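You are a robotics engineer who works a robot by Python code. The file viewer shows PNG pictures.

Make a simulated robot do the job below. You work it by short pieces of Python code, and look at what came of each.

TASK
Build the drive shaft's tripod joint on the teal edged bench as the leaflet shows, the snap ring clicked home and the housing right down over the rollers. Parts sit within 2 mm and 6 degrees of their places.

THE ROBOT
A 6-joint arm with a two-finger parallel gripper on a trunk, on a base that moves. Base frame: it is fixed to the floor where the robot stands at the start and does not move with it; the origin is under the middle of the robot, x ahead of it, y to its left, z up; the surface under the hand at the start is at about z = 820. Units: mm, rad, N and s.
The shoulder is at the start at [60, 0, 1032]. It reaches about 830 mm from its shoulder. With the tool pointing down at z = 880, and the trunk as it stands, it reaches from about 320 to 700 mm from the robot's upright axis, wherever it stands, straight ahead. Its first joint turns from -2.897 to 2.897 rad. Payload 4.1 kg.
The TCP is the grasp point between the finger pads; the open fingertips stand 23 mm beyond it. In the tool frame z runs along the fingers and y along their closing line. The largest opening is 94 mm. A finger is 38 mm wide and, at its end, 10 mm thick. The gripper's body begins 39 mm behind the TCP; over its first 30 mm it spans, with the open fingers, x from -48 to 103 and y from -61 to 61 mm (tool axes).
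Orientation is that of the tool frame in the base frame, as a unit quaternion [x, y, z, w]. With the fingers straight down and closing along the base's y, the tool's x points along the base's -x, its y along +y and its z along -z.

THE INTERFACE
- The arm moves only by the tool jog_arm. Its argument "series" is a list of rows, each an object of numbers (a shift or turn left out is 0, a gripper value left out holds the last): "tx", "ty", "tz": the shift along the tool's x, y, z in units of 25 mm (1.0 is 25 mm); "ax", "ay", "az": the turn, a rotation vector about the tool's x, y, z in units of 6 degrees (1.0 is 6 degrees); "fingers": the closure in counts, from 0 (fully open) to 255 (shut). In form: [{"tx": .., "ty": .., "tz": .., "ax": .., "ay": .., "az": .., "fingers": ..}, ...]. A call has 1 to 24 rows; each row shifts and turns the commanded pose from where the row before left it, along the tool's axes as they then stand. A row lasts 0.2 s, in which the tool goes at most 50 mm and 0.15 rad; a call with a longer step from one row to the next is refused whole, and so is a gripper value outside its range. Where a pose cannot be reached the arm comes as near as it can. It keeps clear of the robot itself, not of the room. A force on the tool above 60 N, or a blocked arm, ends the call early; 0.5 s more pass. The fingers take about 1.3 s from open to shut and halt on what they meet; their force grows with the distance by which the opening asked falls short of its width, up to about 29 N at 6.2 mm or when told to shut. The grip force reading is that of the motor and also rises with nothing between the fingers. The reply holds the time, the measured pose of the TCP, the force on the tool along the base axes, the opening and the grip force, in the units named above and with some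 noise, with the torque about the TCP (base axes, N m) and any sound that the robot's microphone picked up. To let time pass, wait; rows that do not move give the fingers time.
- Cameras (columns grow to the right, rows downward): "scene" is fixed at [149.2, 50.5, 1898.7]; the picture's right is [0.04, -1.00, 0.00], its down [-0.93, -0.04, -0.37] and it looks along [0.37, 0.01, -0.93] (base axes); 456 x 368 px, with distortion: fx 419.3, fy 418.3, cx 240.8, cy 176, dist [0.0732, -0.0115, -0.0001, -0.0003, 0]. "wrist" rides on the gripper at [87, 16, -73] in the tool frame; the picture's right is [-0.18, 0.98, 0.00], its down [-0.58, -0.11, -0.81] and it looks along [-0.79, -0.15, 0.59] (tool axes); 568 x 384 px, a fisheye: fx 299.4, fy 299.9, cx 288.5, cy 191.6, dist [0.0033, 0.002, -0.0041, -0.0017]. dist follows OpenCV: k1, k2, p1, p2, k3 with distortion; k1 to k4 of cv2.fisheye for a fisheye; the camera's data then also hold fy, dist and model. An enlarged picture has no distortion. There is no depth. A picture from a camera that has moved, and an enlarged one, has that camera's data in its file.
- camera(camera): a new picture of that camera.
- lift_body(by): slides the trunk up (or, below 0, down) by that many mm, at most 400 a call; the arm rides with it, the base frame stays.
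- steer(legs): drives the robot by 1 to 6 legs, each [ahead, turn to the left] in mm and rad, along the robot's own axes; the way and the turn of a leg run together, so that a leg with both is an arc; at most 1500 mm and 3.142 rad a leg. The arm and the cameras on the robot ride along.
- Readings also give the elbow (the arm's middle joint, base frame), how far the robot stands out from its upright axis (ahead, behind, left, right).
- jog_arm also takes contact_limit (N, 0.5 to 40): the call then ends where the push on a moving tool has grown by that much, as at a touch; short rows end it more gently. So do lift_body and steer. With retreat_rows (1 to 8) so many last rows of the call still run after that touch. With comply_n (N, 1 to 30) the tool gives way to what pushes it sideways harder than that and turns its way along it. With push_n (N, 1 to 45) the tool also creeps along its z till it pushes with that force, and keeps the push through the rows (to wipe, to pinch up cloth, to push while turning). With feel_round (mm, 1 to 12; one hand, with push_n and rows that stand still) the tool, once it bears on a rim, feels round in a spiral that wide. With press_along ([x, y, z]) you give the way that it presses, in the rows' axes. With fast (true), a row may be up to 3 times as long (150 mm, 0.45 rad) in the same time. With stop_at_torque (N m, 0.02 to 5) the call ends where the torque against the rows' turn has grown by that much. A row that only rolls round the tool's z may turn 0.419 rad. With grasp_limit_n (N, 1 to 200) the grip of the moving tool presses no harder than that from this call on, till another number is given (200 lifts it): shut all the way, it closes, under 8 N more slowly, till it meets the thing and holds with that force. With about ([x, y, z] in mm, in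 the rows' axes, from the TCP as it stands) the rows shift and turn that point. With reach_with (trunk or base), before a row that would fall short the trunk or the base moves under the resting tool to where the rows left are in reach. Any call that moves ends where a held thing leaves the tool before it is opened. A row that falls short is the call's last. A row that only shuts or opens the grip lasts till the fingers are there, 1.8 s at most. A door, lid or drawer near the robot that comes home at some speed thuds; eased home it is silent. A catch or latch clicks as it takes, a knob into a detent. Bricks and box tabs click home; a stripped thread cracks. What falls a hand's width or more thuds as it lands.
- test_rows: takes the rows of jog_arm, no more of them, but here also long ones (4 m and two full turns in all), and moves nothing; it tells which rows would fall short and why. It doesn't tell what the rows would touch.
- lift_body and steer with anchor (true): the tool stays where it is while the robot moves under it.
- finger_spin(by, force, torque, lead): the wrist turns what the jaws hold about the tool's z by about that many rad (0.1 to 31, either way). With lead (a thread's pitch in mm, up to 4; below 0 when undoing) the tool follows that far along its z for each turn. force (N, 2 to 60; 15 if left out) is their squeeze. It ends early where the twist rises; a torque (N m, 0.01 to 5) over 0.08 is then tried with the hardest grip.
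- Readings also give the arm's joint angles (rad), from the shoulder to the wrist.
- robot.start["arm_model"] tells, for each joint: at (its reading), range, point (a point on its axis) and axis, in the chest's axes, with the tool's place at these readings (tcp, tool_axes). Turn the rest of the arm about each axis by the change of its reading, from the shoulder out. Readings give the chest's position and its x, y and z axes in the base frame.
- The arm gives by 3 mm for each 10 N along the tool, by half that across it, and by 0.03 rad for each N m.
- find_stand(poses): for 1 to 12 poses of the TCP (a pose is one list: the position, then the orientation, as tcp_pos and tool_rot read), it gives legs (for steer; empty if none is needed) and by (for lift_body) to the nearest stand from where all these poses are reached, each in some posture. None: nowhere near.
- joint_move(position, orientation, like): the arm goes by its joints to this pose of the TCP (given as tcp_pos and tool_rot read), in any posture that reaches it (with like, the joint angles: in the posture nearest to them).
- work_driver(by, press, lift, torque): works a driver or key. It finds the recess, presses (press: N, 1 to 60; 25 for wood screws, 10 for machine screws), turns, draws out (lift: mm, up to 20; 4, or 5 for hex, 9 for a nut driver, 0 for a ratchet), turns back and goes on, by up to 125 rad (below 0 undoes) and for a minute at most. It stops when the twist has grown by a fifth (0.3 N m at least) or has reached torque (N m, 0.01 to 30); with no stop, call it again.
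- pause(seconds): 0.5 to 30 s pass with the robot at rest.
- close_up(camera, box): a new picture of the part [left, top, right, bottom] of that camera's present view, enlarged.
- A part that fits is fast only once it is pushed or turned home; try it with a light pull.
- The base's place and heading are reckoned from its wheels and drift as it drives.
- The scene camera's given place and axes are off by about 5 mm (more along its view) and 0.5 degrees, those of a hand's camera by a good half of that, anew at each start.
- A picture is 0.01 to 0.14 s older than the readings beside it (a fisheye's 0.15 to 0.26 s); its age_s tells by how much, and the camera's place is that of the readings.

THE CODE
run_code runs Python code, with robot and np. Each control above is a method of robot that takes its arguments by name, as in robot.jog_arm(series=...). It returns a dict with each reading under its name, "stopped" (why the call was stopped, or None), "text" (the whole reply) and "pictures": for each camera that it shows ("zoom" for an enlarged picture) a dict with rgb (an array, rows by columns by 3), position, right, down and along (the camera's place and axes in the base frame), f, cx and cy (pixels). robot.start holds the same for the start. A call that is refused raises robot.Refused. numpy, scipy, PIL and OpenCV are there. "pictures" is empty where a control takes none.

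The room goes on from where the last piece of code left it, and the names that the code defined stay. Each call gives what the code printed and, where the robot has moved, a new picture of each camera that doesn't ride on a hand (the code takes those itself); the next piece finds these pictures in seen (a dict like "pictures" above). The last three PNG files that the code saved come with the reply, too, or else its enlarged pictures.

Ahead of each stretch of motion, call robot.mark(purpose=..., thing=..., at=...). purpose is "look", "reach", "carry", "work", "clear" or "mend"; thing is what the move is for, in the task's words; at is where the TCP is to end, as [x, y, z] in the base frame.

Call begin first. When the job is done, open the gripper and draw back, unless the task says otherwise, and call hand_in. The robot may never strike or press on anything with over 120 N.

Request:
begin()

```text
The code runs in /workdir/runs/start0.
time: 0.0
tcp_pos: [277.4, -303.0, 1194.6]
tool_rot: [0.001, 1.0, 0.0, 0.0]
ft_force: [1.3, -0.5, 0.5]
moment: [0.01, 0.02, 0.02]
width: 93.9
gripper_force: 0.1
joint angles: [0.951, -0.007, 0.0, 1.602, 0.0, 1.545, -0.951]
elbow: [78.1, -27.4, 1343.8]
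trunk travel left (down, up): [-462.0, 128.0]
robot x, y, heading: [-2.9, -1.9, -0.003]
stands out: [328.0, 255.0, 269.0, 364.0]
chest position: [0.4, -0.9, 1031.5]
chest axes: [[1.0, 0.0, 0.0], [0.0, 1.0, 0.0], [0.0, 0.0, 1.0]]
at 0 s; pictures: scene
```

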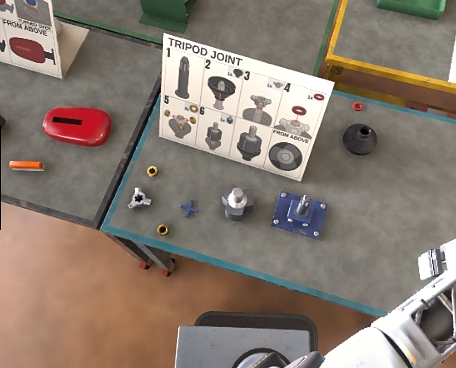

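```python
from PIL import Image
import cv2, json
print(robot.start.keys())
print(robot.start['arm_model'])
def save(p,name,scale=1):
    im=Image.fromarray(p['rgb'] if isinstance(p,dict) else p)
    if scale!=1: im=im.resize((int(im.width*scale),int(im.height*scale)),Image.LANCZOS)
    im.save(name)
r=robot.close_up(camera='scene',box=[150,25,340,190]); z=r['pictures']['zoom']; print(z['rgb'].shape,{k:v for k,v in z.items() if k!='rgb'})
save(z,'a.png')
r=robot.close_up(camera='scene',box=[155,40,245,110]); save(r['pictures']['zoom'],'b.png')
r=robot.close_up(camera='scene',box=[240,60,335,140]); save(r['pictures']['zoom'],'c.png')
print({k:v for k,v in robot.start['pictures']['scene'].items() if k!='rgb'})
```

```text
dict_keys(['stopped', 'text', 'time', 'tcp_pos', 'tool_rot', 'ft_force', 'moment', 'width', 'gripper_force', 'joint angles', 'elbow', 'trunk travel left (down, up)', 'robot x, y, heading', 'stands out', 'chest position', 'chest axes', 'pictures', 'arm_model'])
{'at': [0.9512, -0.00611, 0.0, 1.60291, 0.0, 1.54479, -0.9512], 'range': [[-2.86234, 2.86234], [-1.46608, 2.05949], [0.0, 0.0], [0.03491, 2.56563], [-2.86234, 2.86234], [-2.00713, 2.00713], [-3.00197, 3.00197]], 'point': [[60.0, 0.0, -160.8], [60.0, 0.0, 0.1], [59.7, 0.5, 93.7], [80.0, -27.9, 312.4], [143.1, -116.4, 345.9], [276.1, -302.8, 339.9], [276.0, -302.8, 269.9]], 'axis': [[0.0, 0.0, -1.0], [0.8141, 0.5807, 0.0], [0.0, 0.0, 0.0], [0.8141, 0.5807, 0.0], [0.5805, -0.8138, -0.0259], [0.8141, 0.5807, -0.0001], [-0.0001, 0.0, -1.0]], 'slides': [False, False, False, False, False, False, False], 'tcp': [276.0, -302.8, 162.9], 'tool_axes': [[-1.0, 0.0, 0.0001], [0.0, 1.0, 0.0], [-0.0001, 0.0, -1.0]]}
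(373, 456, 3) {'position': array([ 149.2,   50.5, 1898.7]), 'right': array([ 0.0377, -0.9993,  0.    ]), 'down': array([-0.928, -0.035, -0.371]), 'along': array([ 0.3707,  0.014 , -0.9286]), 'f': 952.7, 'cx': 218.4, 'cy': 340.6, 'age_s': 0.085}
{'position': array([ 149.2,   50.5, 1898.7]), 'right': array([ 0.0377, -0.9993,  0.    ]), 'down': array([-0.928, -0.035, -0.371]), 'along': array([ 0.3707,  0.014 , -0.9286]), 'f': 419.3, 'cx': 240.8, 'cy': 176.0, 'fy': 418.3, 'dist': array([ 0.0732, -0.0115, -0.0001, -0.0003,  0.    ]), 'model': 'radial', 'age_s': 0.085}
at 0 s; pictures: a.png, b.png, c.png
```

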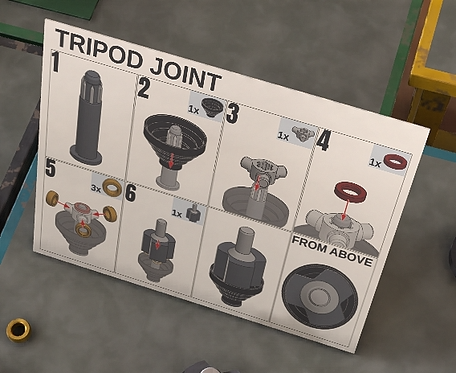

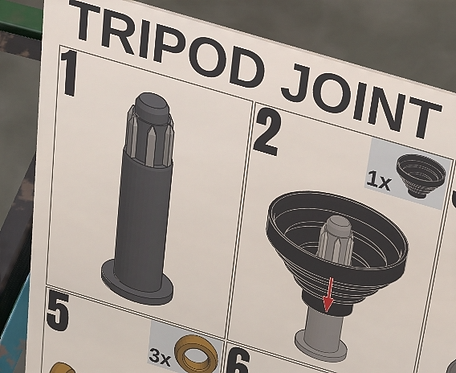

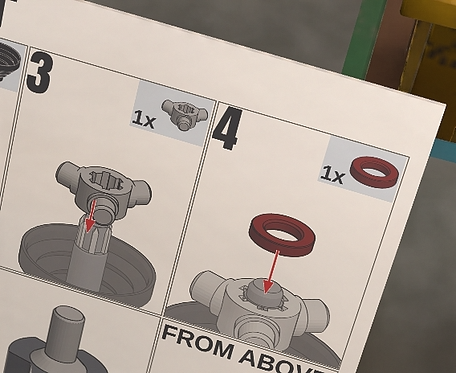

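```python
def zoom(box,name=None,cam='scene',scale=2):
    z=robot.close_up(camera=cam,box=[int(b) for b in box])['pictures']['zoom']
    if name: save(z,name,scale)
    return z
zoom([155,90,225,150],'a.png')
zoom([195,105,270,168],'b.png')
zoom([250,120,320,182],'c.png')
```

```text
at 0 s; pictures: a.png, b.png, c.png
```

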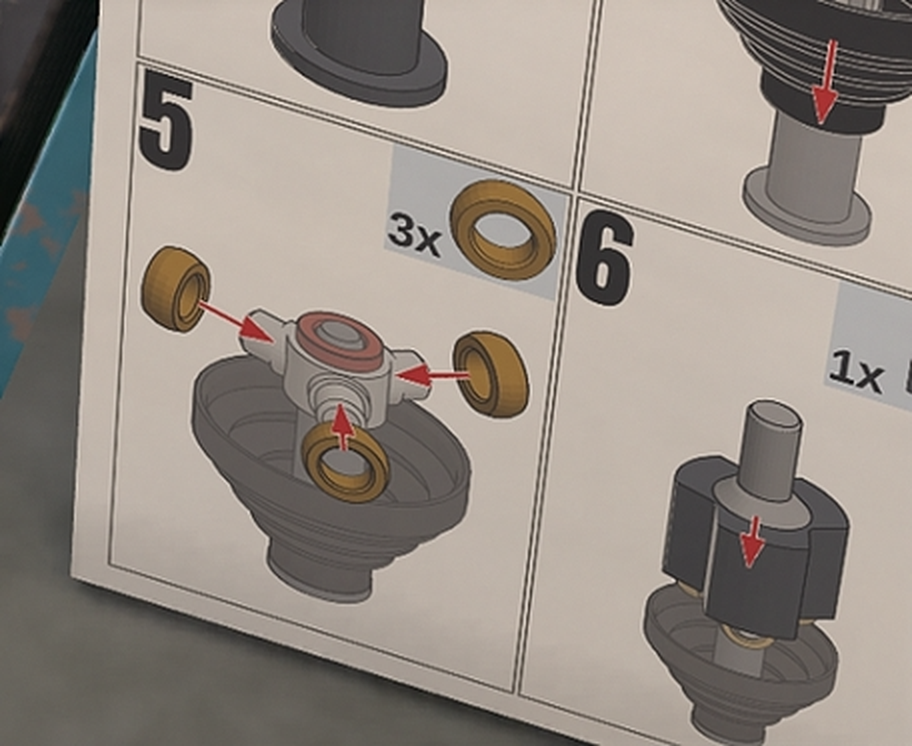

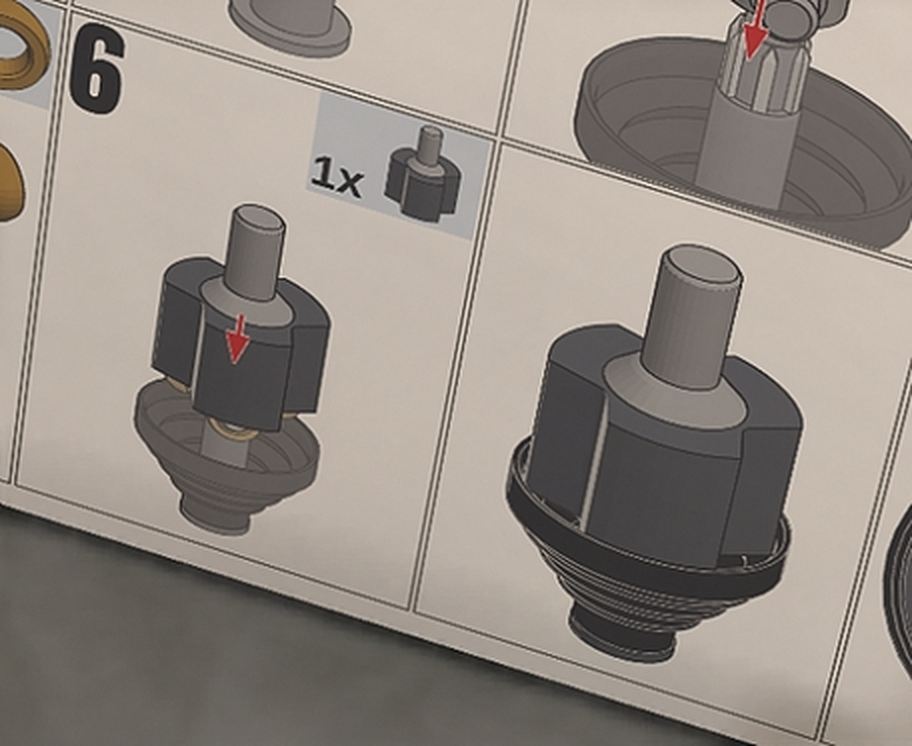

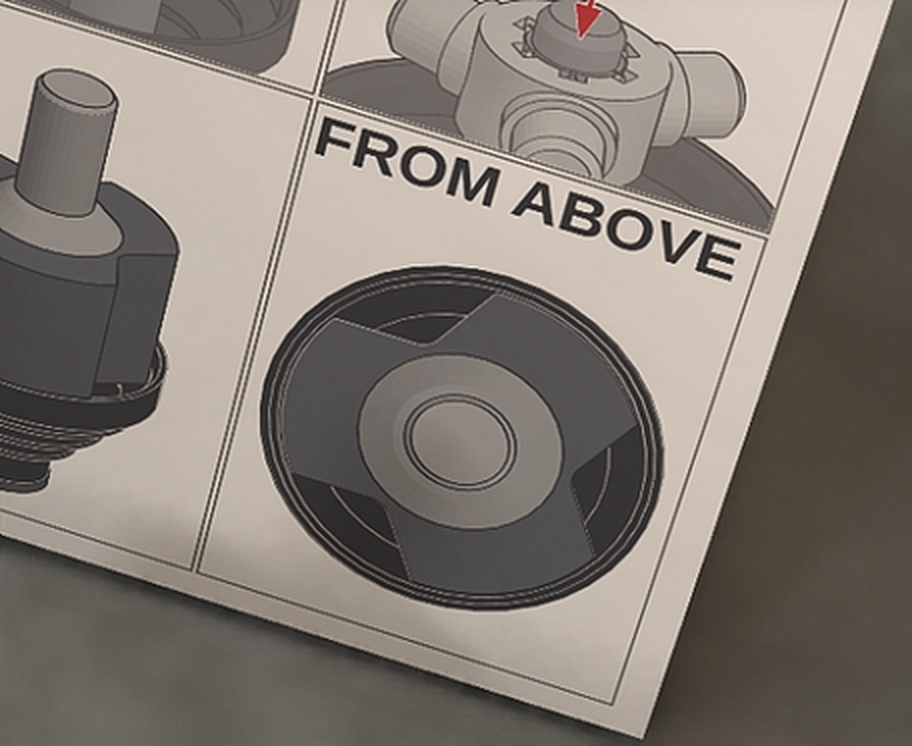

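```python
zoom([115,155,215,245],'a.png')
zoom([210,170,335,250],'b.png')
zoom([325,90,395,165],'c.png')
```

```text
at 0 s; pictures: a.png, b.png, c.png
```

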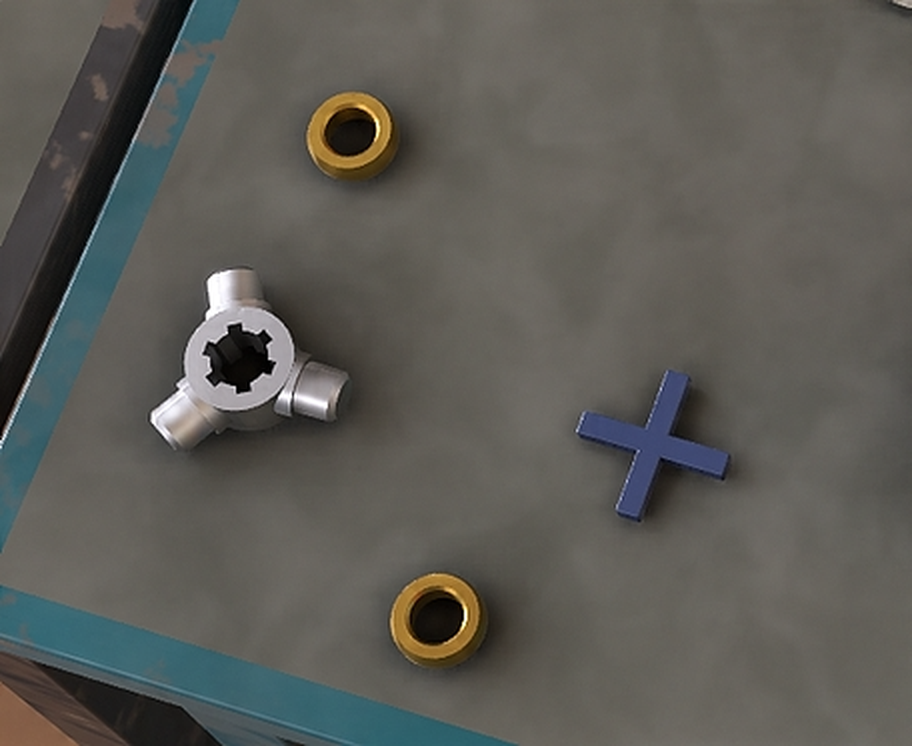

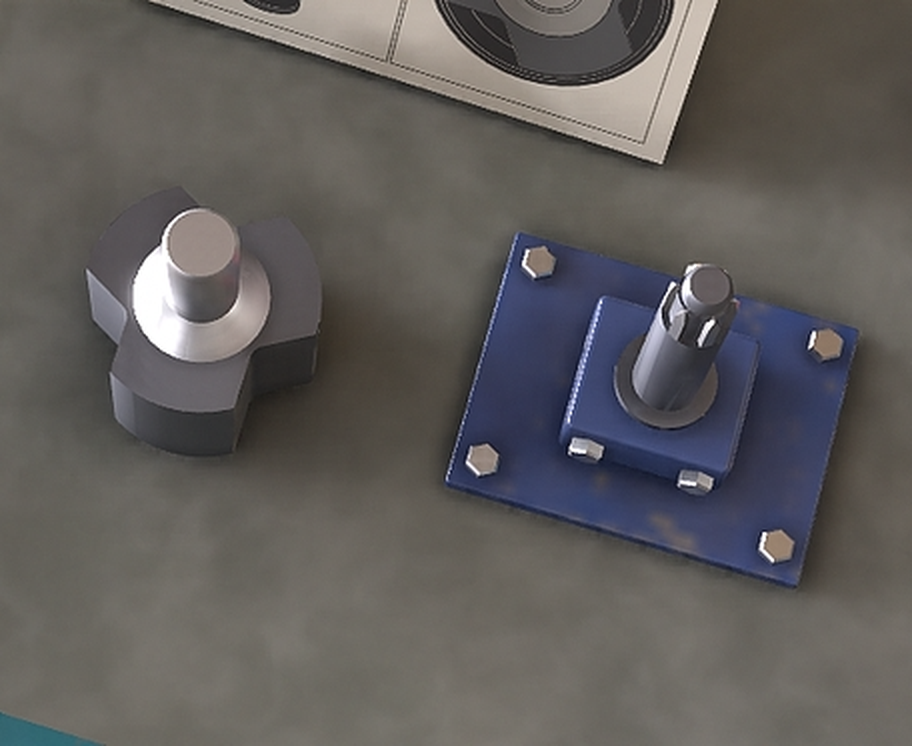

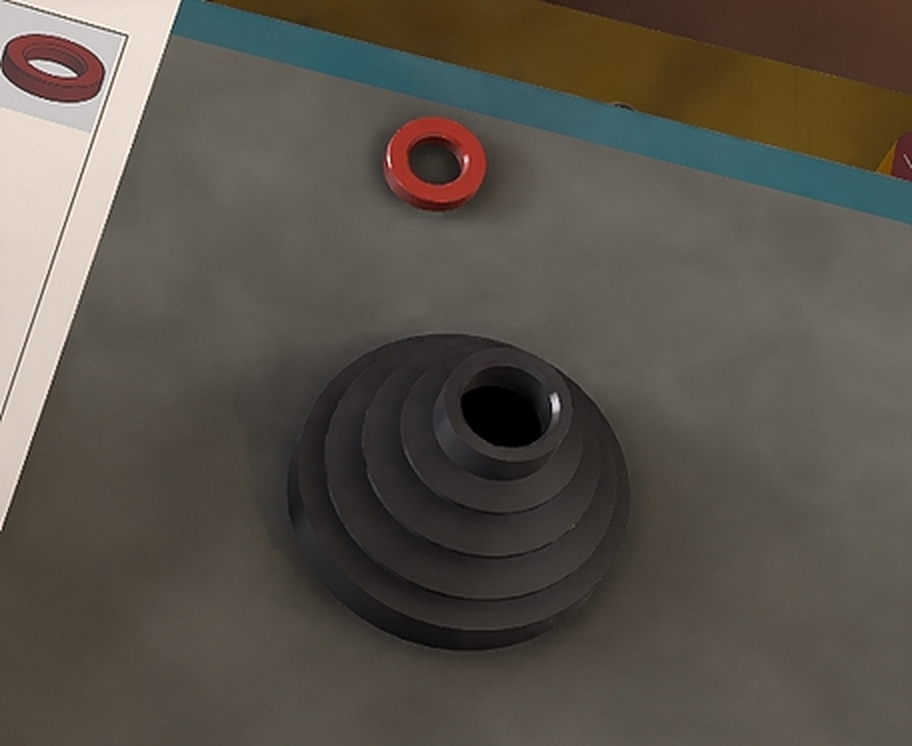

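```python
w=robot.camera(camera='wrist')['pictures']['wrist']; save(w,'a.png',2)
print({k:v for k,v in w.items() if k!='rgb'})
zoom([320,140,456,330],'b.png')
save(robot.camera(camera='scene')['pictures']['scene'],'c.png',2.5)
```

```text
{'position': array([ 187.8, -288. , 1269. ]), 'right': array([1.846e-01, 9.828e-01, 8.000e-04]), 'down': array([ 0.5807, -0.1098,  0.8067]), 'along': array([ 0.7929, -0.1484, -0.591 ]), 'f': 299.4, 'cx': 288.5, 'cy': 191.6, 'fy': 299.9, 'dist': array([ 0.0033,  0.002 , -0.0041, -0.0017]), 'model': 'fisheye', 'age_s': 0.177}
at 0 s; pictures: a.png, b.png, c.png
```

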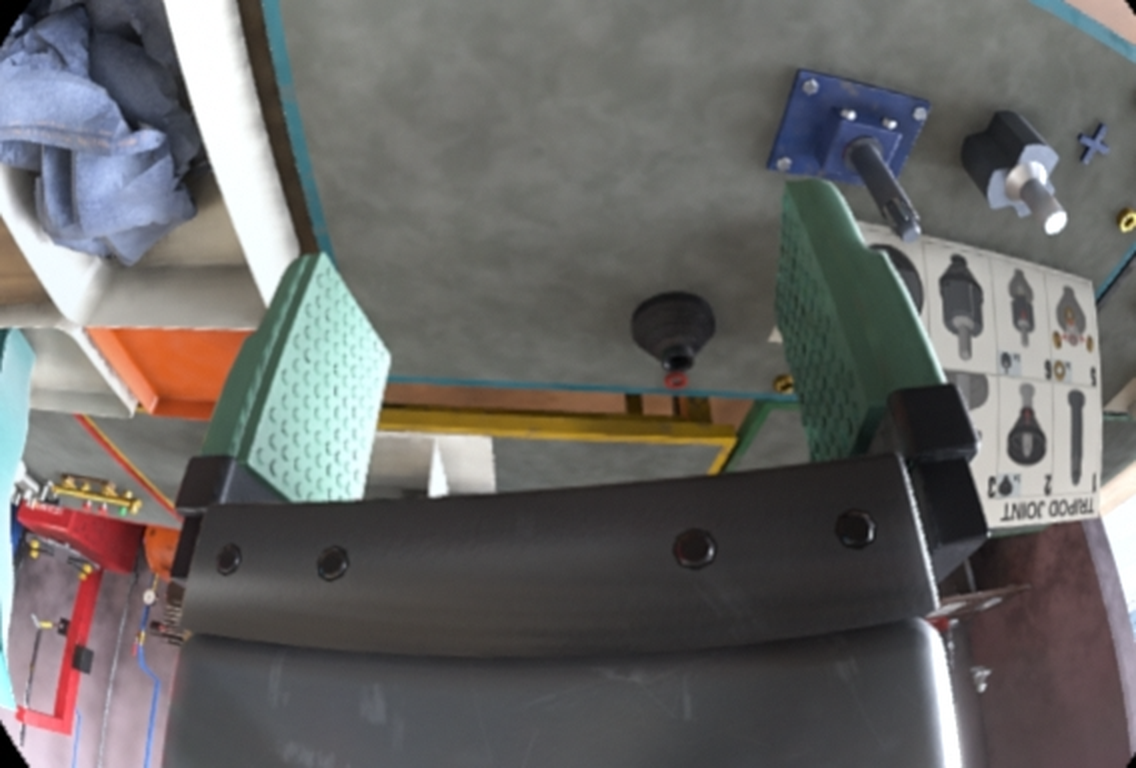

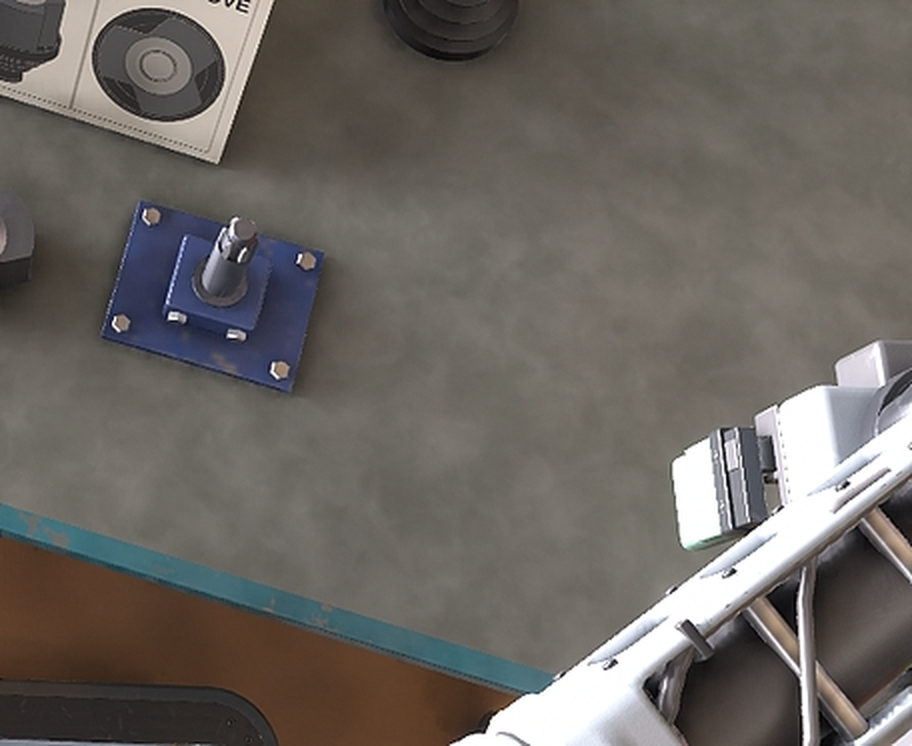

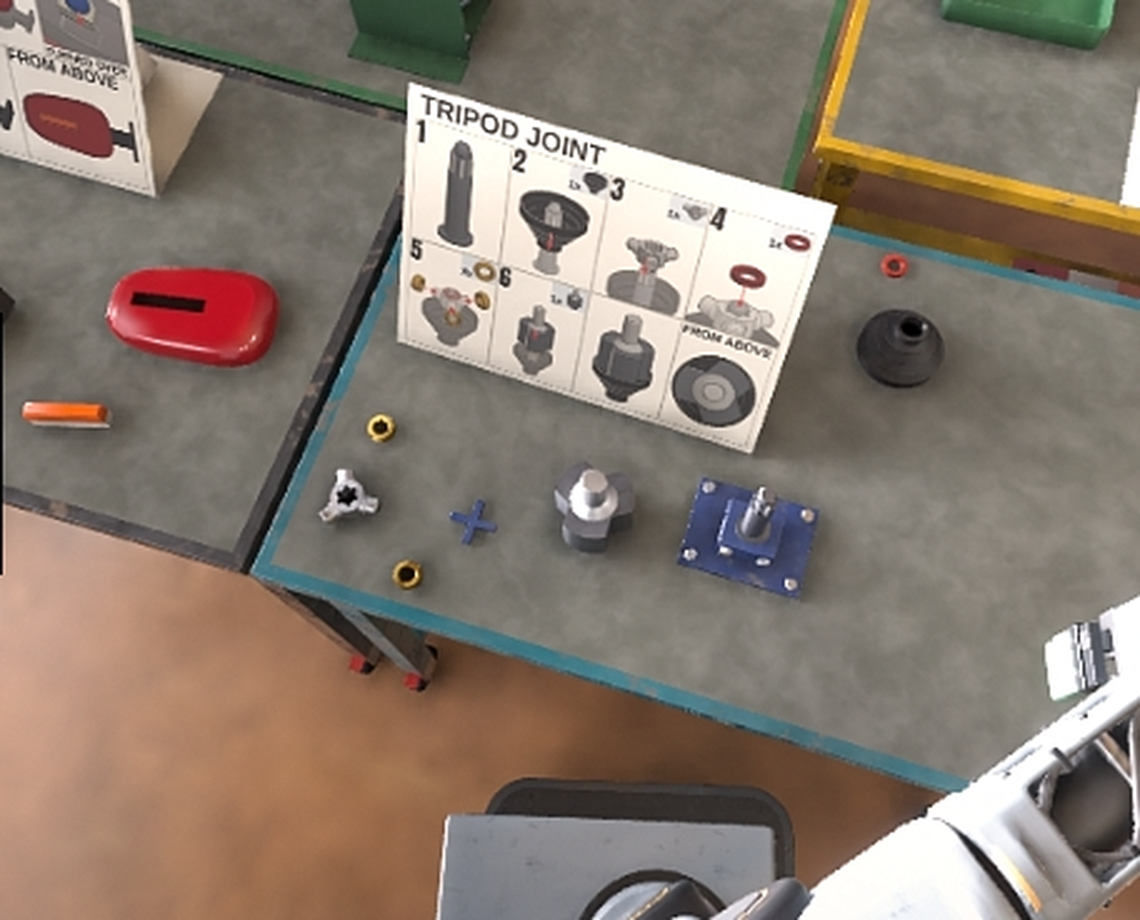

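```python
W1=zoom([300,130,420,220],'a.png',cam='wrist')
W2=zoom([375,25,485,130],'b.png',cam='wrist')
W3=zoom([465,35,568,135],'c.png',cam='wrist')
for W in (W1,W2,W3): print(W['rgb'].shape,{k:v for k,v in W.items() if k!='rgb'})
```

```text
(568, 568, 3) {'position': array([ 187.8, -288. , 1269. ]), 'right': array([1.846e-01, 9.828e-01, 8.000e-04]), 'down': array([ 0.5807, -0.1098,  0.8067]), 'along': array([ 0.7929, -0.1484, -0.591 ]), 'f': 1296.0, 'cx': -50.0, 'cy': 362.5, 'age_s': 0.177}
(568, 568, 3) {'position': array([ 187.8, -288. , 1269. ]), 'right': array([1.846e-01, 9.828e-01, 8.000e-04]), 'down': array([ 0.5807, -0.1098,  0.8067]), 'along': array([ 0.7929, -0.1484, -0.591 ]), 'f': 974.9, 'cx': -294.2, 'cy': 753.2, 'age_s': 0.177}
(568, 568, 3) {'position': array([ 187.8, -288. , 1269. ]), 'right': array([1.846e-01, 9.828e-01, 8.000e-04]), 'down': array([ 0.5807, -0.1098,  0.8067]), 'along': array([ 0.7929, -0.1484, -0.591 ]), 'f': 612.7, 'cx': -415.2, 'cy': 625.1, 'age_s': 0.177}
at 0 s; pictures: a.png, b.png, c.png
```

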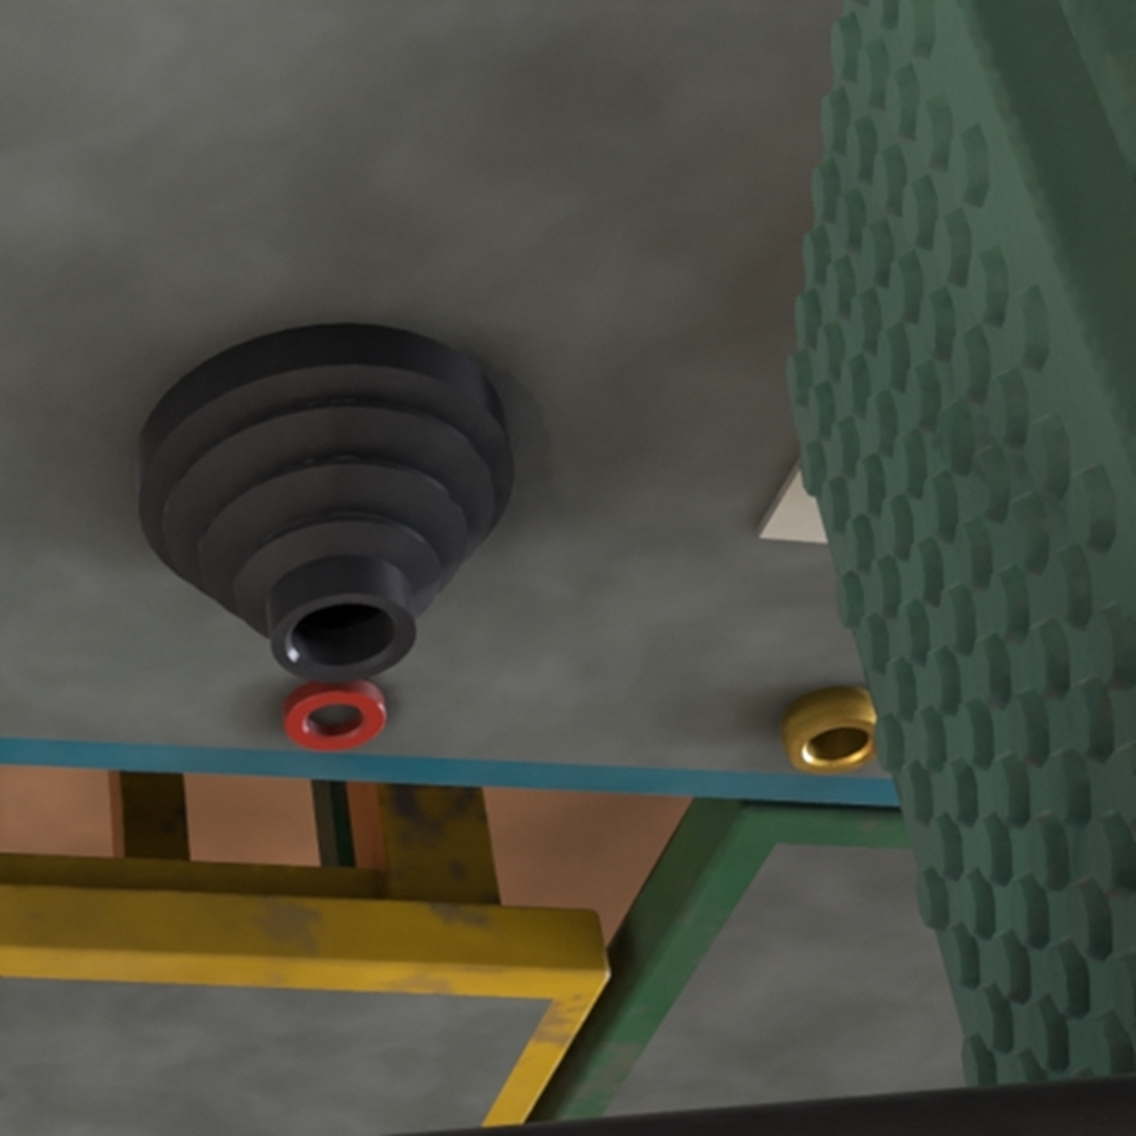

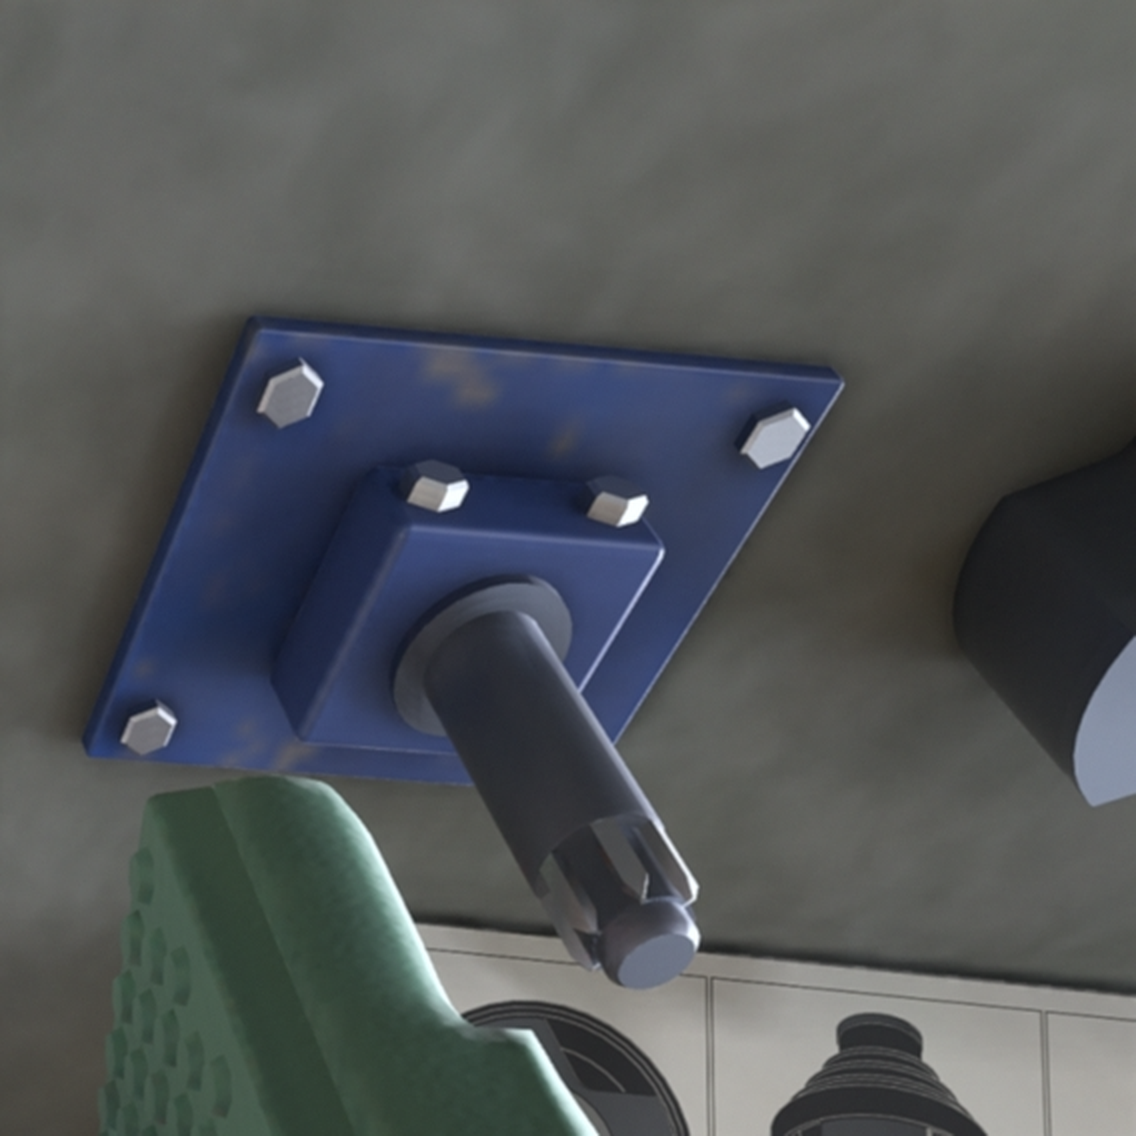

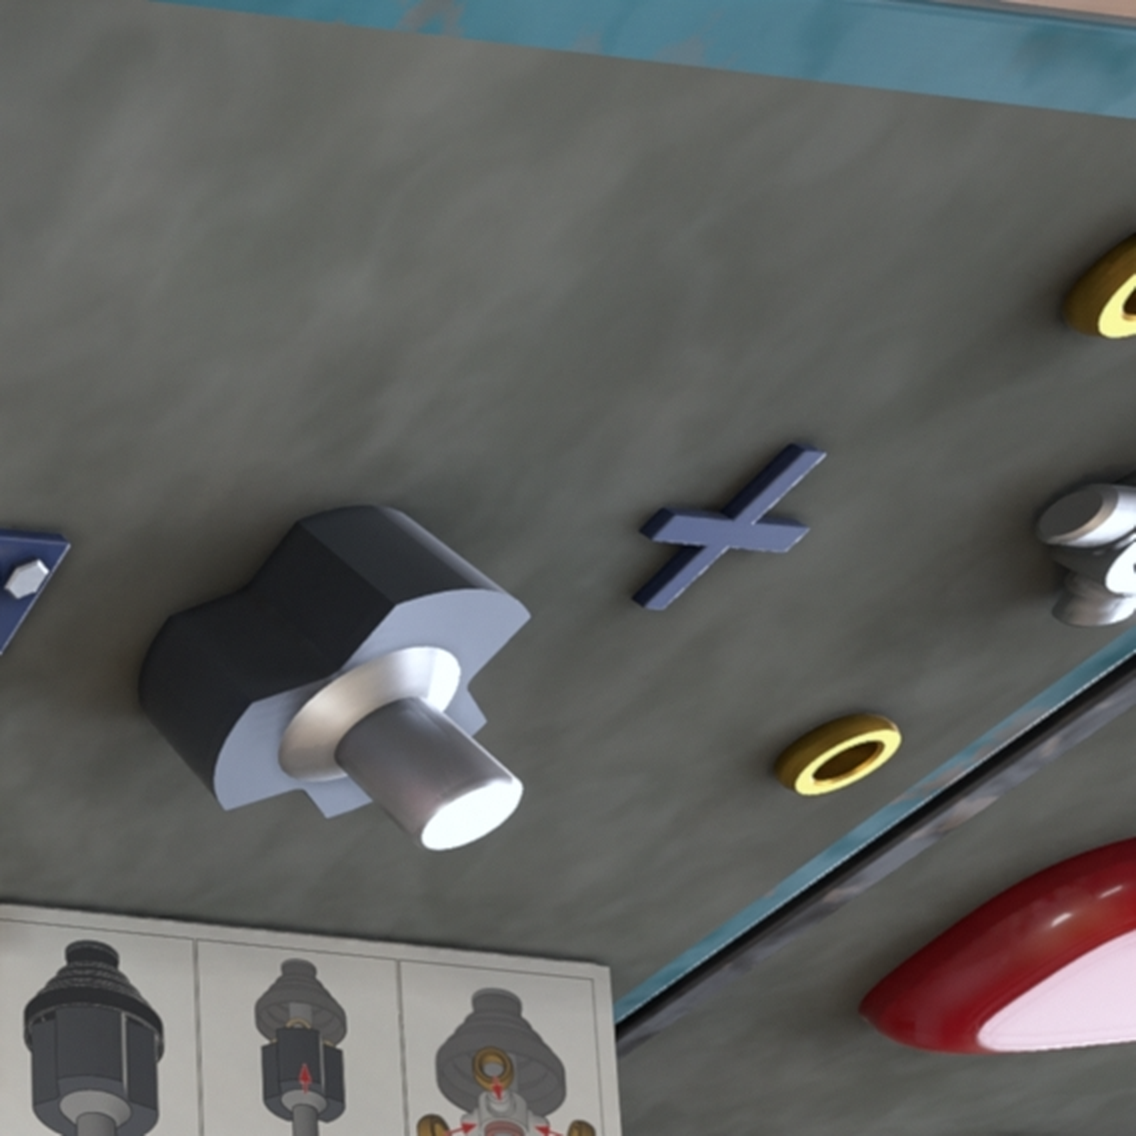

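```python
from scipy.spatial.transform import Rotation as Rot
from scipy.optimize import least_squares
np.set_printoptions(precision=2,suppress=True,linewidth=150)
def ray(p,u,v,s=2):
    u=(u+.5)/s-.5; v=(v+.5)/s-.5
    d=p['along']+p['right']*(u-p['cx'])/p['f']+p['down']*(v-p['cy'])/p['f']
    return np.array(p['position'],float),d/np.linalg.norm(d)
def onz(p,u,v,z,s=2):
    o,d=ray(p,u,v,s); return o+d*(z-o[2])/d[2]
def proj(p,X,s=2):
    d=np.asarray(X,float)-p['position']; a=d@p['along']
    u=p['cx']+p['f']*(d@p['right'])/a; v=p['cy']+p['f']*(d@p['down'])/a
    return np.stack([(u+.5)*s-.5,(v+.5)*s-.5],-1)
def tri(*rays):
    A=np.zeros((3,3));b=np.zeros(3)
    for o,d in rays:
        M=np.eye(3)-np.outer(d,d);A+=M;b+=M@o
    X=np.linalg.solve(A,b)
    return X,[round(float(np.linalg.norm(np.cross(X-o,d))),2) for o,d in rays]
S1=zoom([115,155,215,245]);S2=zoom([210,170,335,250]);S3=zoom([325,90,395,165]);S0=zoom([150,25,340,190])
pairs={'ring':(S3,435,157,W1,334,722),'boot top':(S3,507,403,W1,343,637),
'shaft top':(S2,709,284,W2,655,960),'bolt near right':(S2,776,546,W2,291,397),'bolt near left':(S2,482,459,W2,779,439),'bolt far right':(S2,826,344,W2,149,731),
'housing top':(S2,200,242,W3,471,813),'cross':(S1,653,444,W3,733,533),'roller A':(S1,350,130,W3,847,760),'leaf bl':(S0,33*2,252*2,W3,608,967),
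'plate nr':(S2,798,587,W2,256,329),'plate nl':(S2,446,481,W2,843,381)}
for k,(a,u,v,b,x,y) in pairs.items():
    print(k,*tri(ray(a,u,v),ray(b,x,y)))
```

```text
ring [ 823.31 -273.92  810.51] [1.97, 1.97]
boot top [ 710.02 -271.75  866.5 ] [1.51, 1.51]
shaft top [474.95 -93.45 956.29] [0.83, 0.83]
bolt near right [ 422.75 -135.93  820.23] [1.74, 1.74]
bolt near left [449.61 -29.99 824.91] [1.78, 1.78]
bolt far right [ 500.52 -156.89  819.13] [1.09, 1.09]
housing top [491.76  72.86 929.52] [1.72, 1.72]
cross [477.59 201.55 824.13] [1.5, 1.5]
roller A [582.08 311.3  827.92] [1.33, 1.33]
leaf bl [691.77 305.86 821.24] [0.35, 0.35]
plate nr [ 409.13 -144.2   815.6 ] [1.79, 1.79]
plate nl [442.37 -17.44 819.14] [1.92, 1.92]
at 0 s; pictures: 018_zoom.png, 019_zoom.png, 020_zoom.png
```

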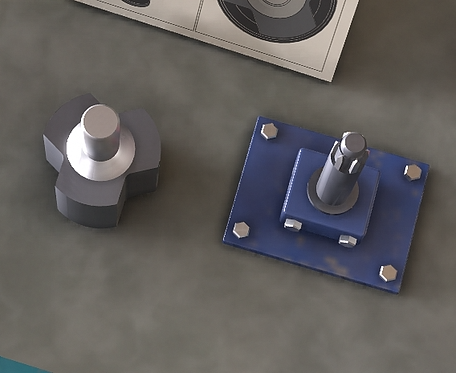

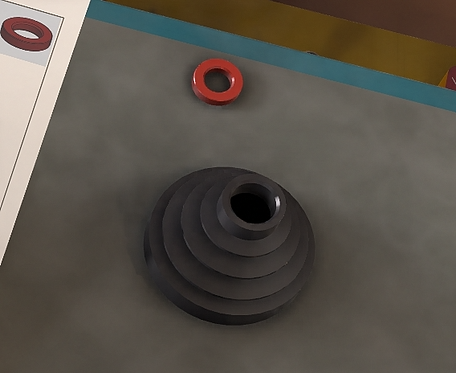

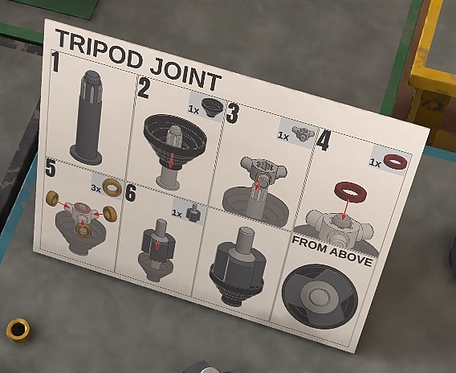

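```python
S4=zoom([90,210,340,368],'a.png')
S5=zoom([288,185,322,215],'b.png')
S6=zoom([122,183,156,213],'c.png')
print('leaflet', onz(S0,66,504,818), onz(S0,711,706,818))
print('roller C', onz(W1,838,745,830), 'ring', onz(W1,334,722,824), onz(S3,435,157,824),'leaf back corner',onz(W1,759,538,818))
print('spider',onz(S1,240,358,845),'rollers',onz(S1,350,130,831),onz(S1,436,615,831))
print('far edge',onz(W1,0,763,818),onz(W1,890,806,818))
```

```text
leaflet [693.06 306.77 818.  ] [ 571.   -100.02  818.  ]
roller C [ 836.59 -133.13  830.  ] ring [ 806.48 -275.88  824.  ] [ 813.73 -268.03  824.  ] leaf back corner [ 752.02 -159.42  818.  ]
spider [496.38 332.79 845.  ] rollers [582.15 310.12 831.  ] [418.18 263.86 831.  ]
far edge [ 817.15 -375.4   818.  ] [ 890.57 -109.9   818.  ]
at 0 s; pictures: a.png, b.png, c.png
```

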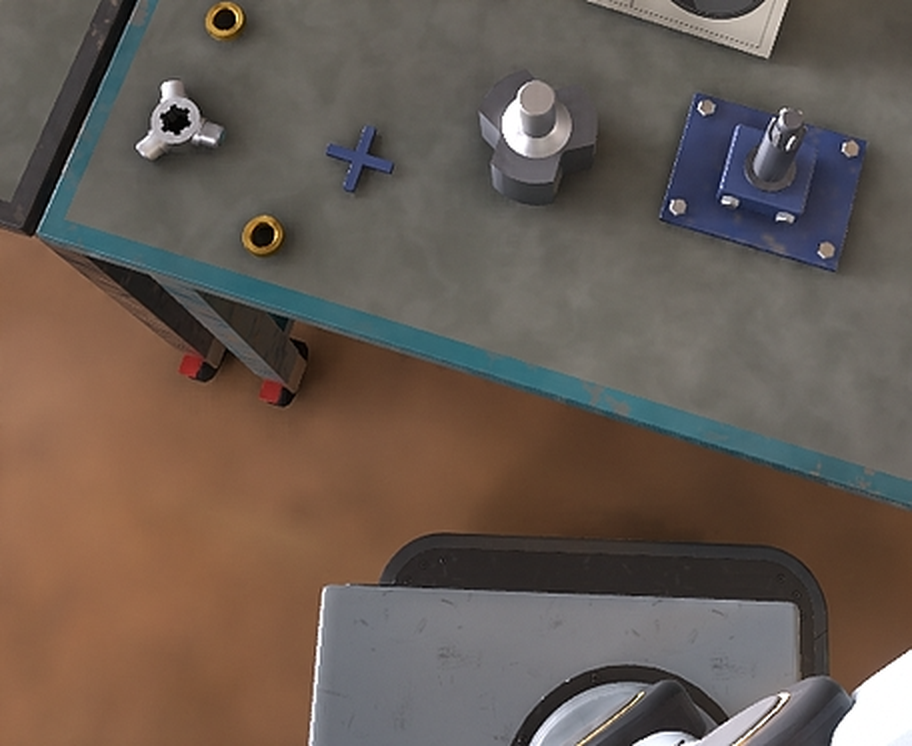

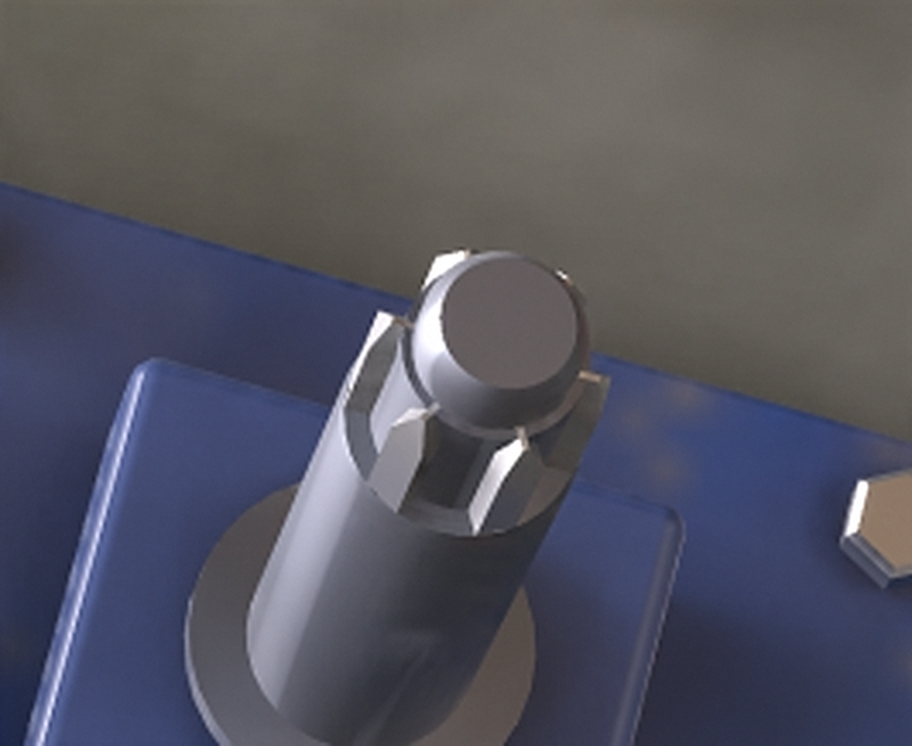

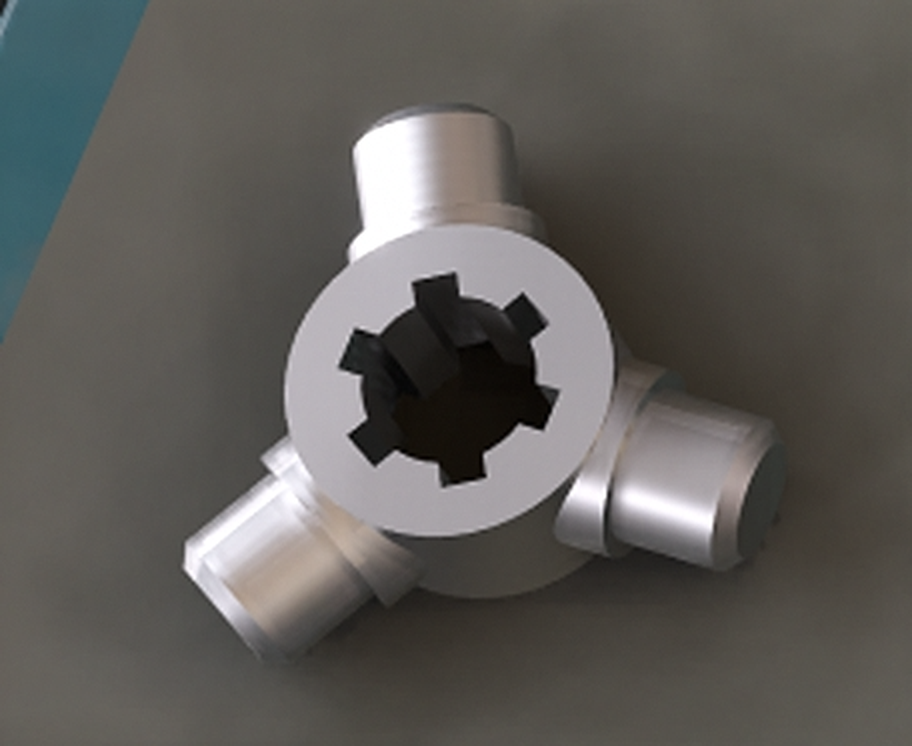

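```python
print('near edge',onz(S4,38,236,818),onz(S4,911,508,818))
for z in (250,300,350): print('base front',z,onz(S4,440,533,z),onz(S4,770,546,z),onz(S4,828,620,z))
for z in (800,870): print('chest',z,onz(S4,323,586,z),onz(S4,795,602,z))
# leaflet top: lies in the vertical plane through the bottom corner, normal to bottom edge
bl,br=onz(S0,66,504,818), onz(S0,711,706,818)
e=(bl-br)/np.linalg.norm(bl-br); print(e,np.degrees(np.arctan2(e[1],e[0]))-90)
for c,(u,v) in ((bl,(90,39)),(br,(863,257))):
    o,d=ray(S0,u,v); t=((c-o)@e)/(d@e); print('top',o+t*d)
def fray(p,u,v,s=2):
    u=(u+.5)/s-.5; v=(v+.5)/s-.5
    K=np.array([[p['f'],0,p['cx']],[0,p['fy'],p['cy']],[0,0,1]])
    x,y=cv2.fisheye.undistortPoints(np.array([[[u,v]]],float),K,np.array(p['dist'],float))[0,0]
    d=p['along']+p['right']*x+p['down']*y
    return np.array(p['position'],float),d/np.linalg.norm(d)
print('top left tri',tri(ray(S0,90,39),fray(w,1099,517)))
def circ(p,pts,z,s=2):
    P=np.array([onz(p,u,v,z,s)[:2] for u,v in pts])
    A=np.c_[2*P,np.ones(len(P))]; x=np.linalg.lstsq(A,(P**2).sum(1),rcond=None)[0]
    r=np.sqrt(x[2]+x[0]**2+x[1]**2); return x[:2],round(2*r,2),np.linalg.norm(P-x[:2],axis=1)-r
print('spider hub',circ(S6,[(285,392),(450,224),(614,370),(445,537),(330,272)],840))
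print('spider bore',circ(S6,[(361,392),(490,301),(535,360),(510,438),(415,460),(390,320)],840))
c=circ(S6,[(285,392),(450,224),(614,370),(445,537),(330,272)],840)[0]
for u,v in [(434,275),(538,307),(552,411),(464,484),(361,449),(346,347)]:
    q=onz(S6,u,v,840)[:2]-c; print('slot',np.linalg.norm(q),np.degrees(np.arctan2(q[1],q[0])))
for u,v in [(432,118),(752,502),(235,612)]:
    q=onz(S6,u,v,829)[:2]-c; print('trun',np.linalg.norm(q),np.degrees(np.arctan2(q[1],q[0])))
print('shaft top',circ(S5,[(441,322),(510,257),(577,322),(510,388)],958))
c=circ(S5,[(441,322),(510,257),(577,322),(510,388)],958)[0]
for u,v in [(383,316),(421,411),(524,443),(604,379),(452,254)]:
    q=onz(S5,u,v,948)[:2]-c; print('spline',np.linalg.norm(q),np.degrees(np.arctan2(q[1],q[0])))
print('boot base',circ(S3,[(289,500),(320,578),(400,637),(470,650),(560,625),(615,565)],818))
print('boot base W',circ(W1,[(145,430),(200,370),(345,323),(440,345),(497,400)],818))
print('neck',circ(S3,[(443,400),(505,347),(571,405),(510,461)],875))
```

```text
near edge [414.31 427.96 818.  ] [ 249.93 -189.28  818.  ]
base front 250 [260.18 166.37 250.  ] [ 260.23 -170.07  250.  ] [ 191.84 -226.99  250.  ]
base front 300 [256.81 162.86 300.  ] [ 256.86 -163.38  300.  ] [ 190.55 -218.57  300.  ]
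base front 350 [253.44 159.34 350.  ] [ 253.49 -156.69  350.  ] [ 189.25 -210.16  350.  ]
chest 800 [186.24 204.12 800.  ] [ 188.08 -112.67  800.  ]
chest 870 [183.88 194.33 870.  ] [ 185.61 -102.27  870.  ]
[0.29 0.96 0.  ] -16.702128189977145
top [ 839.9   262.71 1078.8 ]
top [ 696.65 -137.72 1108.4 ]
top left tri (array([ 835.76,  260.74, 1084.66]), [0.82, 0.82])
spider hub (array([498.13, 334.46]), np.float64(35.56), array([-0.4 , -0.23, -0.02,  0.15,  0.49]))
spider bore (array([497.97, 334.33]), np.float64(19.06), array([-0.14,  0.06, -0.23,  0.19, -0.02,  0.13]))
slot 11.949613794737235 14.446084603343053
slot 12.037763913607336 -45.96614075903103
slot 12.075952565843863 -105.86895607142542
slot 12.269094558052325 -164.66835835586963
slot 11.732022972624012 135.2609190527813
slot 11.77746676687087 74.89169363818698
trun 34.47889322491314 14.28660897259073
trun 32.91840242095207 -106.20993187644142
trun 32.566040579796926 136.52434124654812
shaft top (array([474.63, -93.97]), np.float64(13.07), array([-0.06,  0.06, -0.06,  0.06]))
spline 11.18671550758573 71.00280986618662
spline 9.192936153648093 129.52208605962505
spline 9.119929222934186 -162.67768532401618
spline 10.71214689917279 -100.49612159544209
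spline 10.904776661682495 20.502766195766647
boot base (array([ 703.83, -268.2 ]), np.float64(96.34), array([-0.28,  0.29,  0.23, -0.14, -0.45,  0.34]))
boot base W (array([ 696.37, -273.09]), np.float64(92.65), array([ 0.36, -0.68,  0.53, -0.16, -0.06]))
neck (array([ 704.27, -267.67]), np.float64(35.29), array([-0.07,  0.07, -0.07,  0.07]))
at 0 s; pictures: none, as the robot has not moved
```

```python
np.set_printoptions(precision=4)
for i in range(4):
    r=robot.camera(camera='wrist'); p=r['pictures']['wrist']; print(list(r.keys()) if i==0 else '',p['position'],p['along'],p['right'],r.get('tcp_pos'))
print(r['text'])
print(robot.start['text'])
np.set_printoptions(precision=2)
S7=zoom([370,220,456,340],'a.png')
S8=zoom([338,118,382,160],'b.png')
W4=zoom([310,140,364,200],'c.png',cam='wrist')
```

```text
['stopped', 'text', 'taken', 'pictures'] [ 187.8 -288.  1269. ] [ 0.7929 -0.1484 -0.591 ] [0.1846 0.9828 0.0008] None
 [ 187.8 -288.  1269. ] [ 0.7929 -0.1484 -0.591 ] [0.1846 0.9828 0.0008] None
 [ 187.8 -288.  1269. ] [ 0.7929 -0.1484 -0.591 ] [0.1846 0.9828 0.0008] None
 [ 187.8 -288.  1269. ] [ 0.7929 -0.1484 -0.591 ] [0.1846 0.9828 0.0008] None
taken
time: 0.0
tcp_pos: [277.4, -303.0, 1194.6]
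tool_rot: [0.001, 1.0, 0.0, 0.0]
ft_force: [1.3, -0.5, 0.5]
moment: [0.01, 0.02, 0.02]
width: 93.9
gripper_force: 0.1
joint angles: [0.951, -0.007, 0.0, 1.602, 0.0, 1.545, -0.951]
elbow: [78.1, -27.4, 1343.8]
trunk travel left (down, up): [-462.0, 128.0]
robot x, y, heading: [-2.9, -1.9, -0.003]
stands out: [328.0, 255.0, 269.0, 364.0]
chest position: [0.4, -0.9, 1031.5]
chest axes: [[1.0, 0.0, 0.0], [0.0, 1.0, 0.0], [0.0, 0.0, 1.0]]
at 0 s; pictures: a.png, b.png, c.png
```

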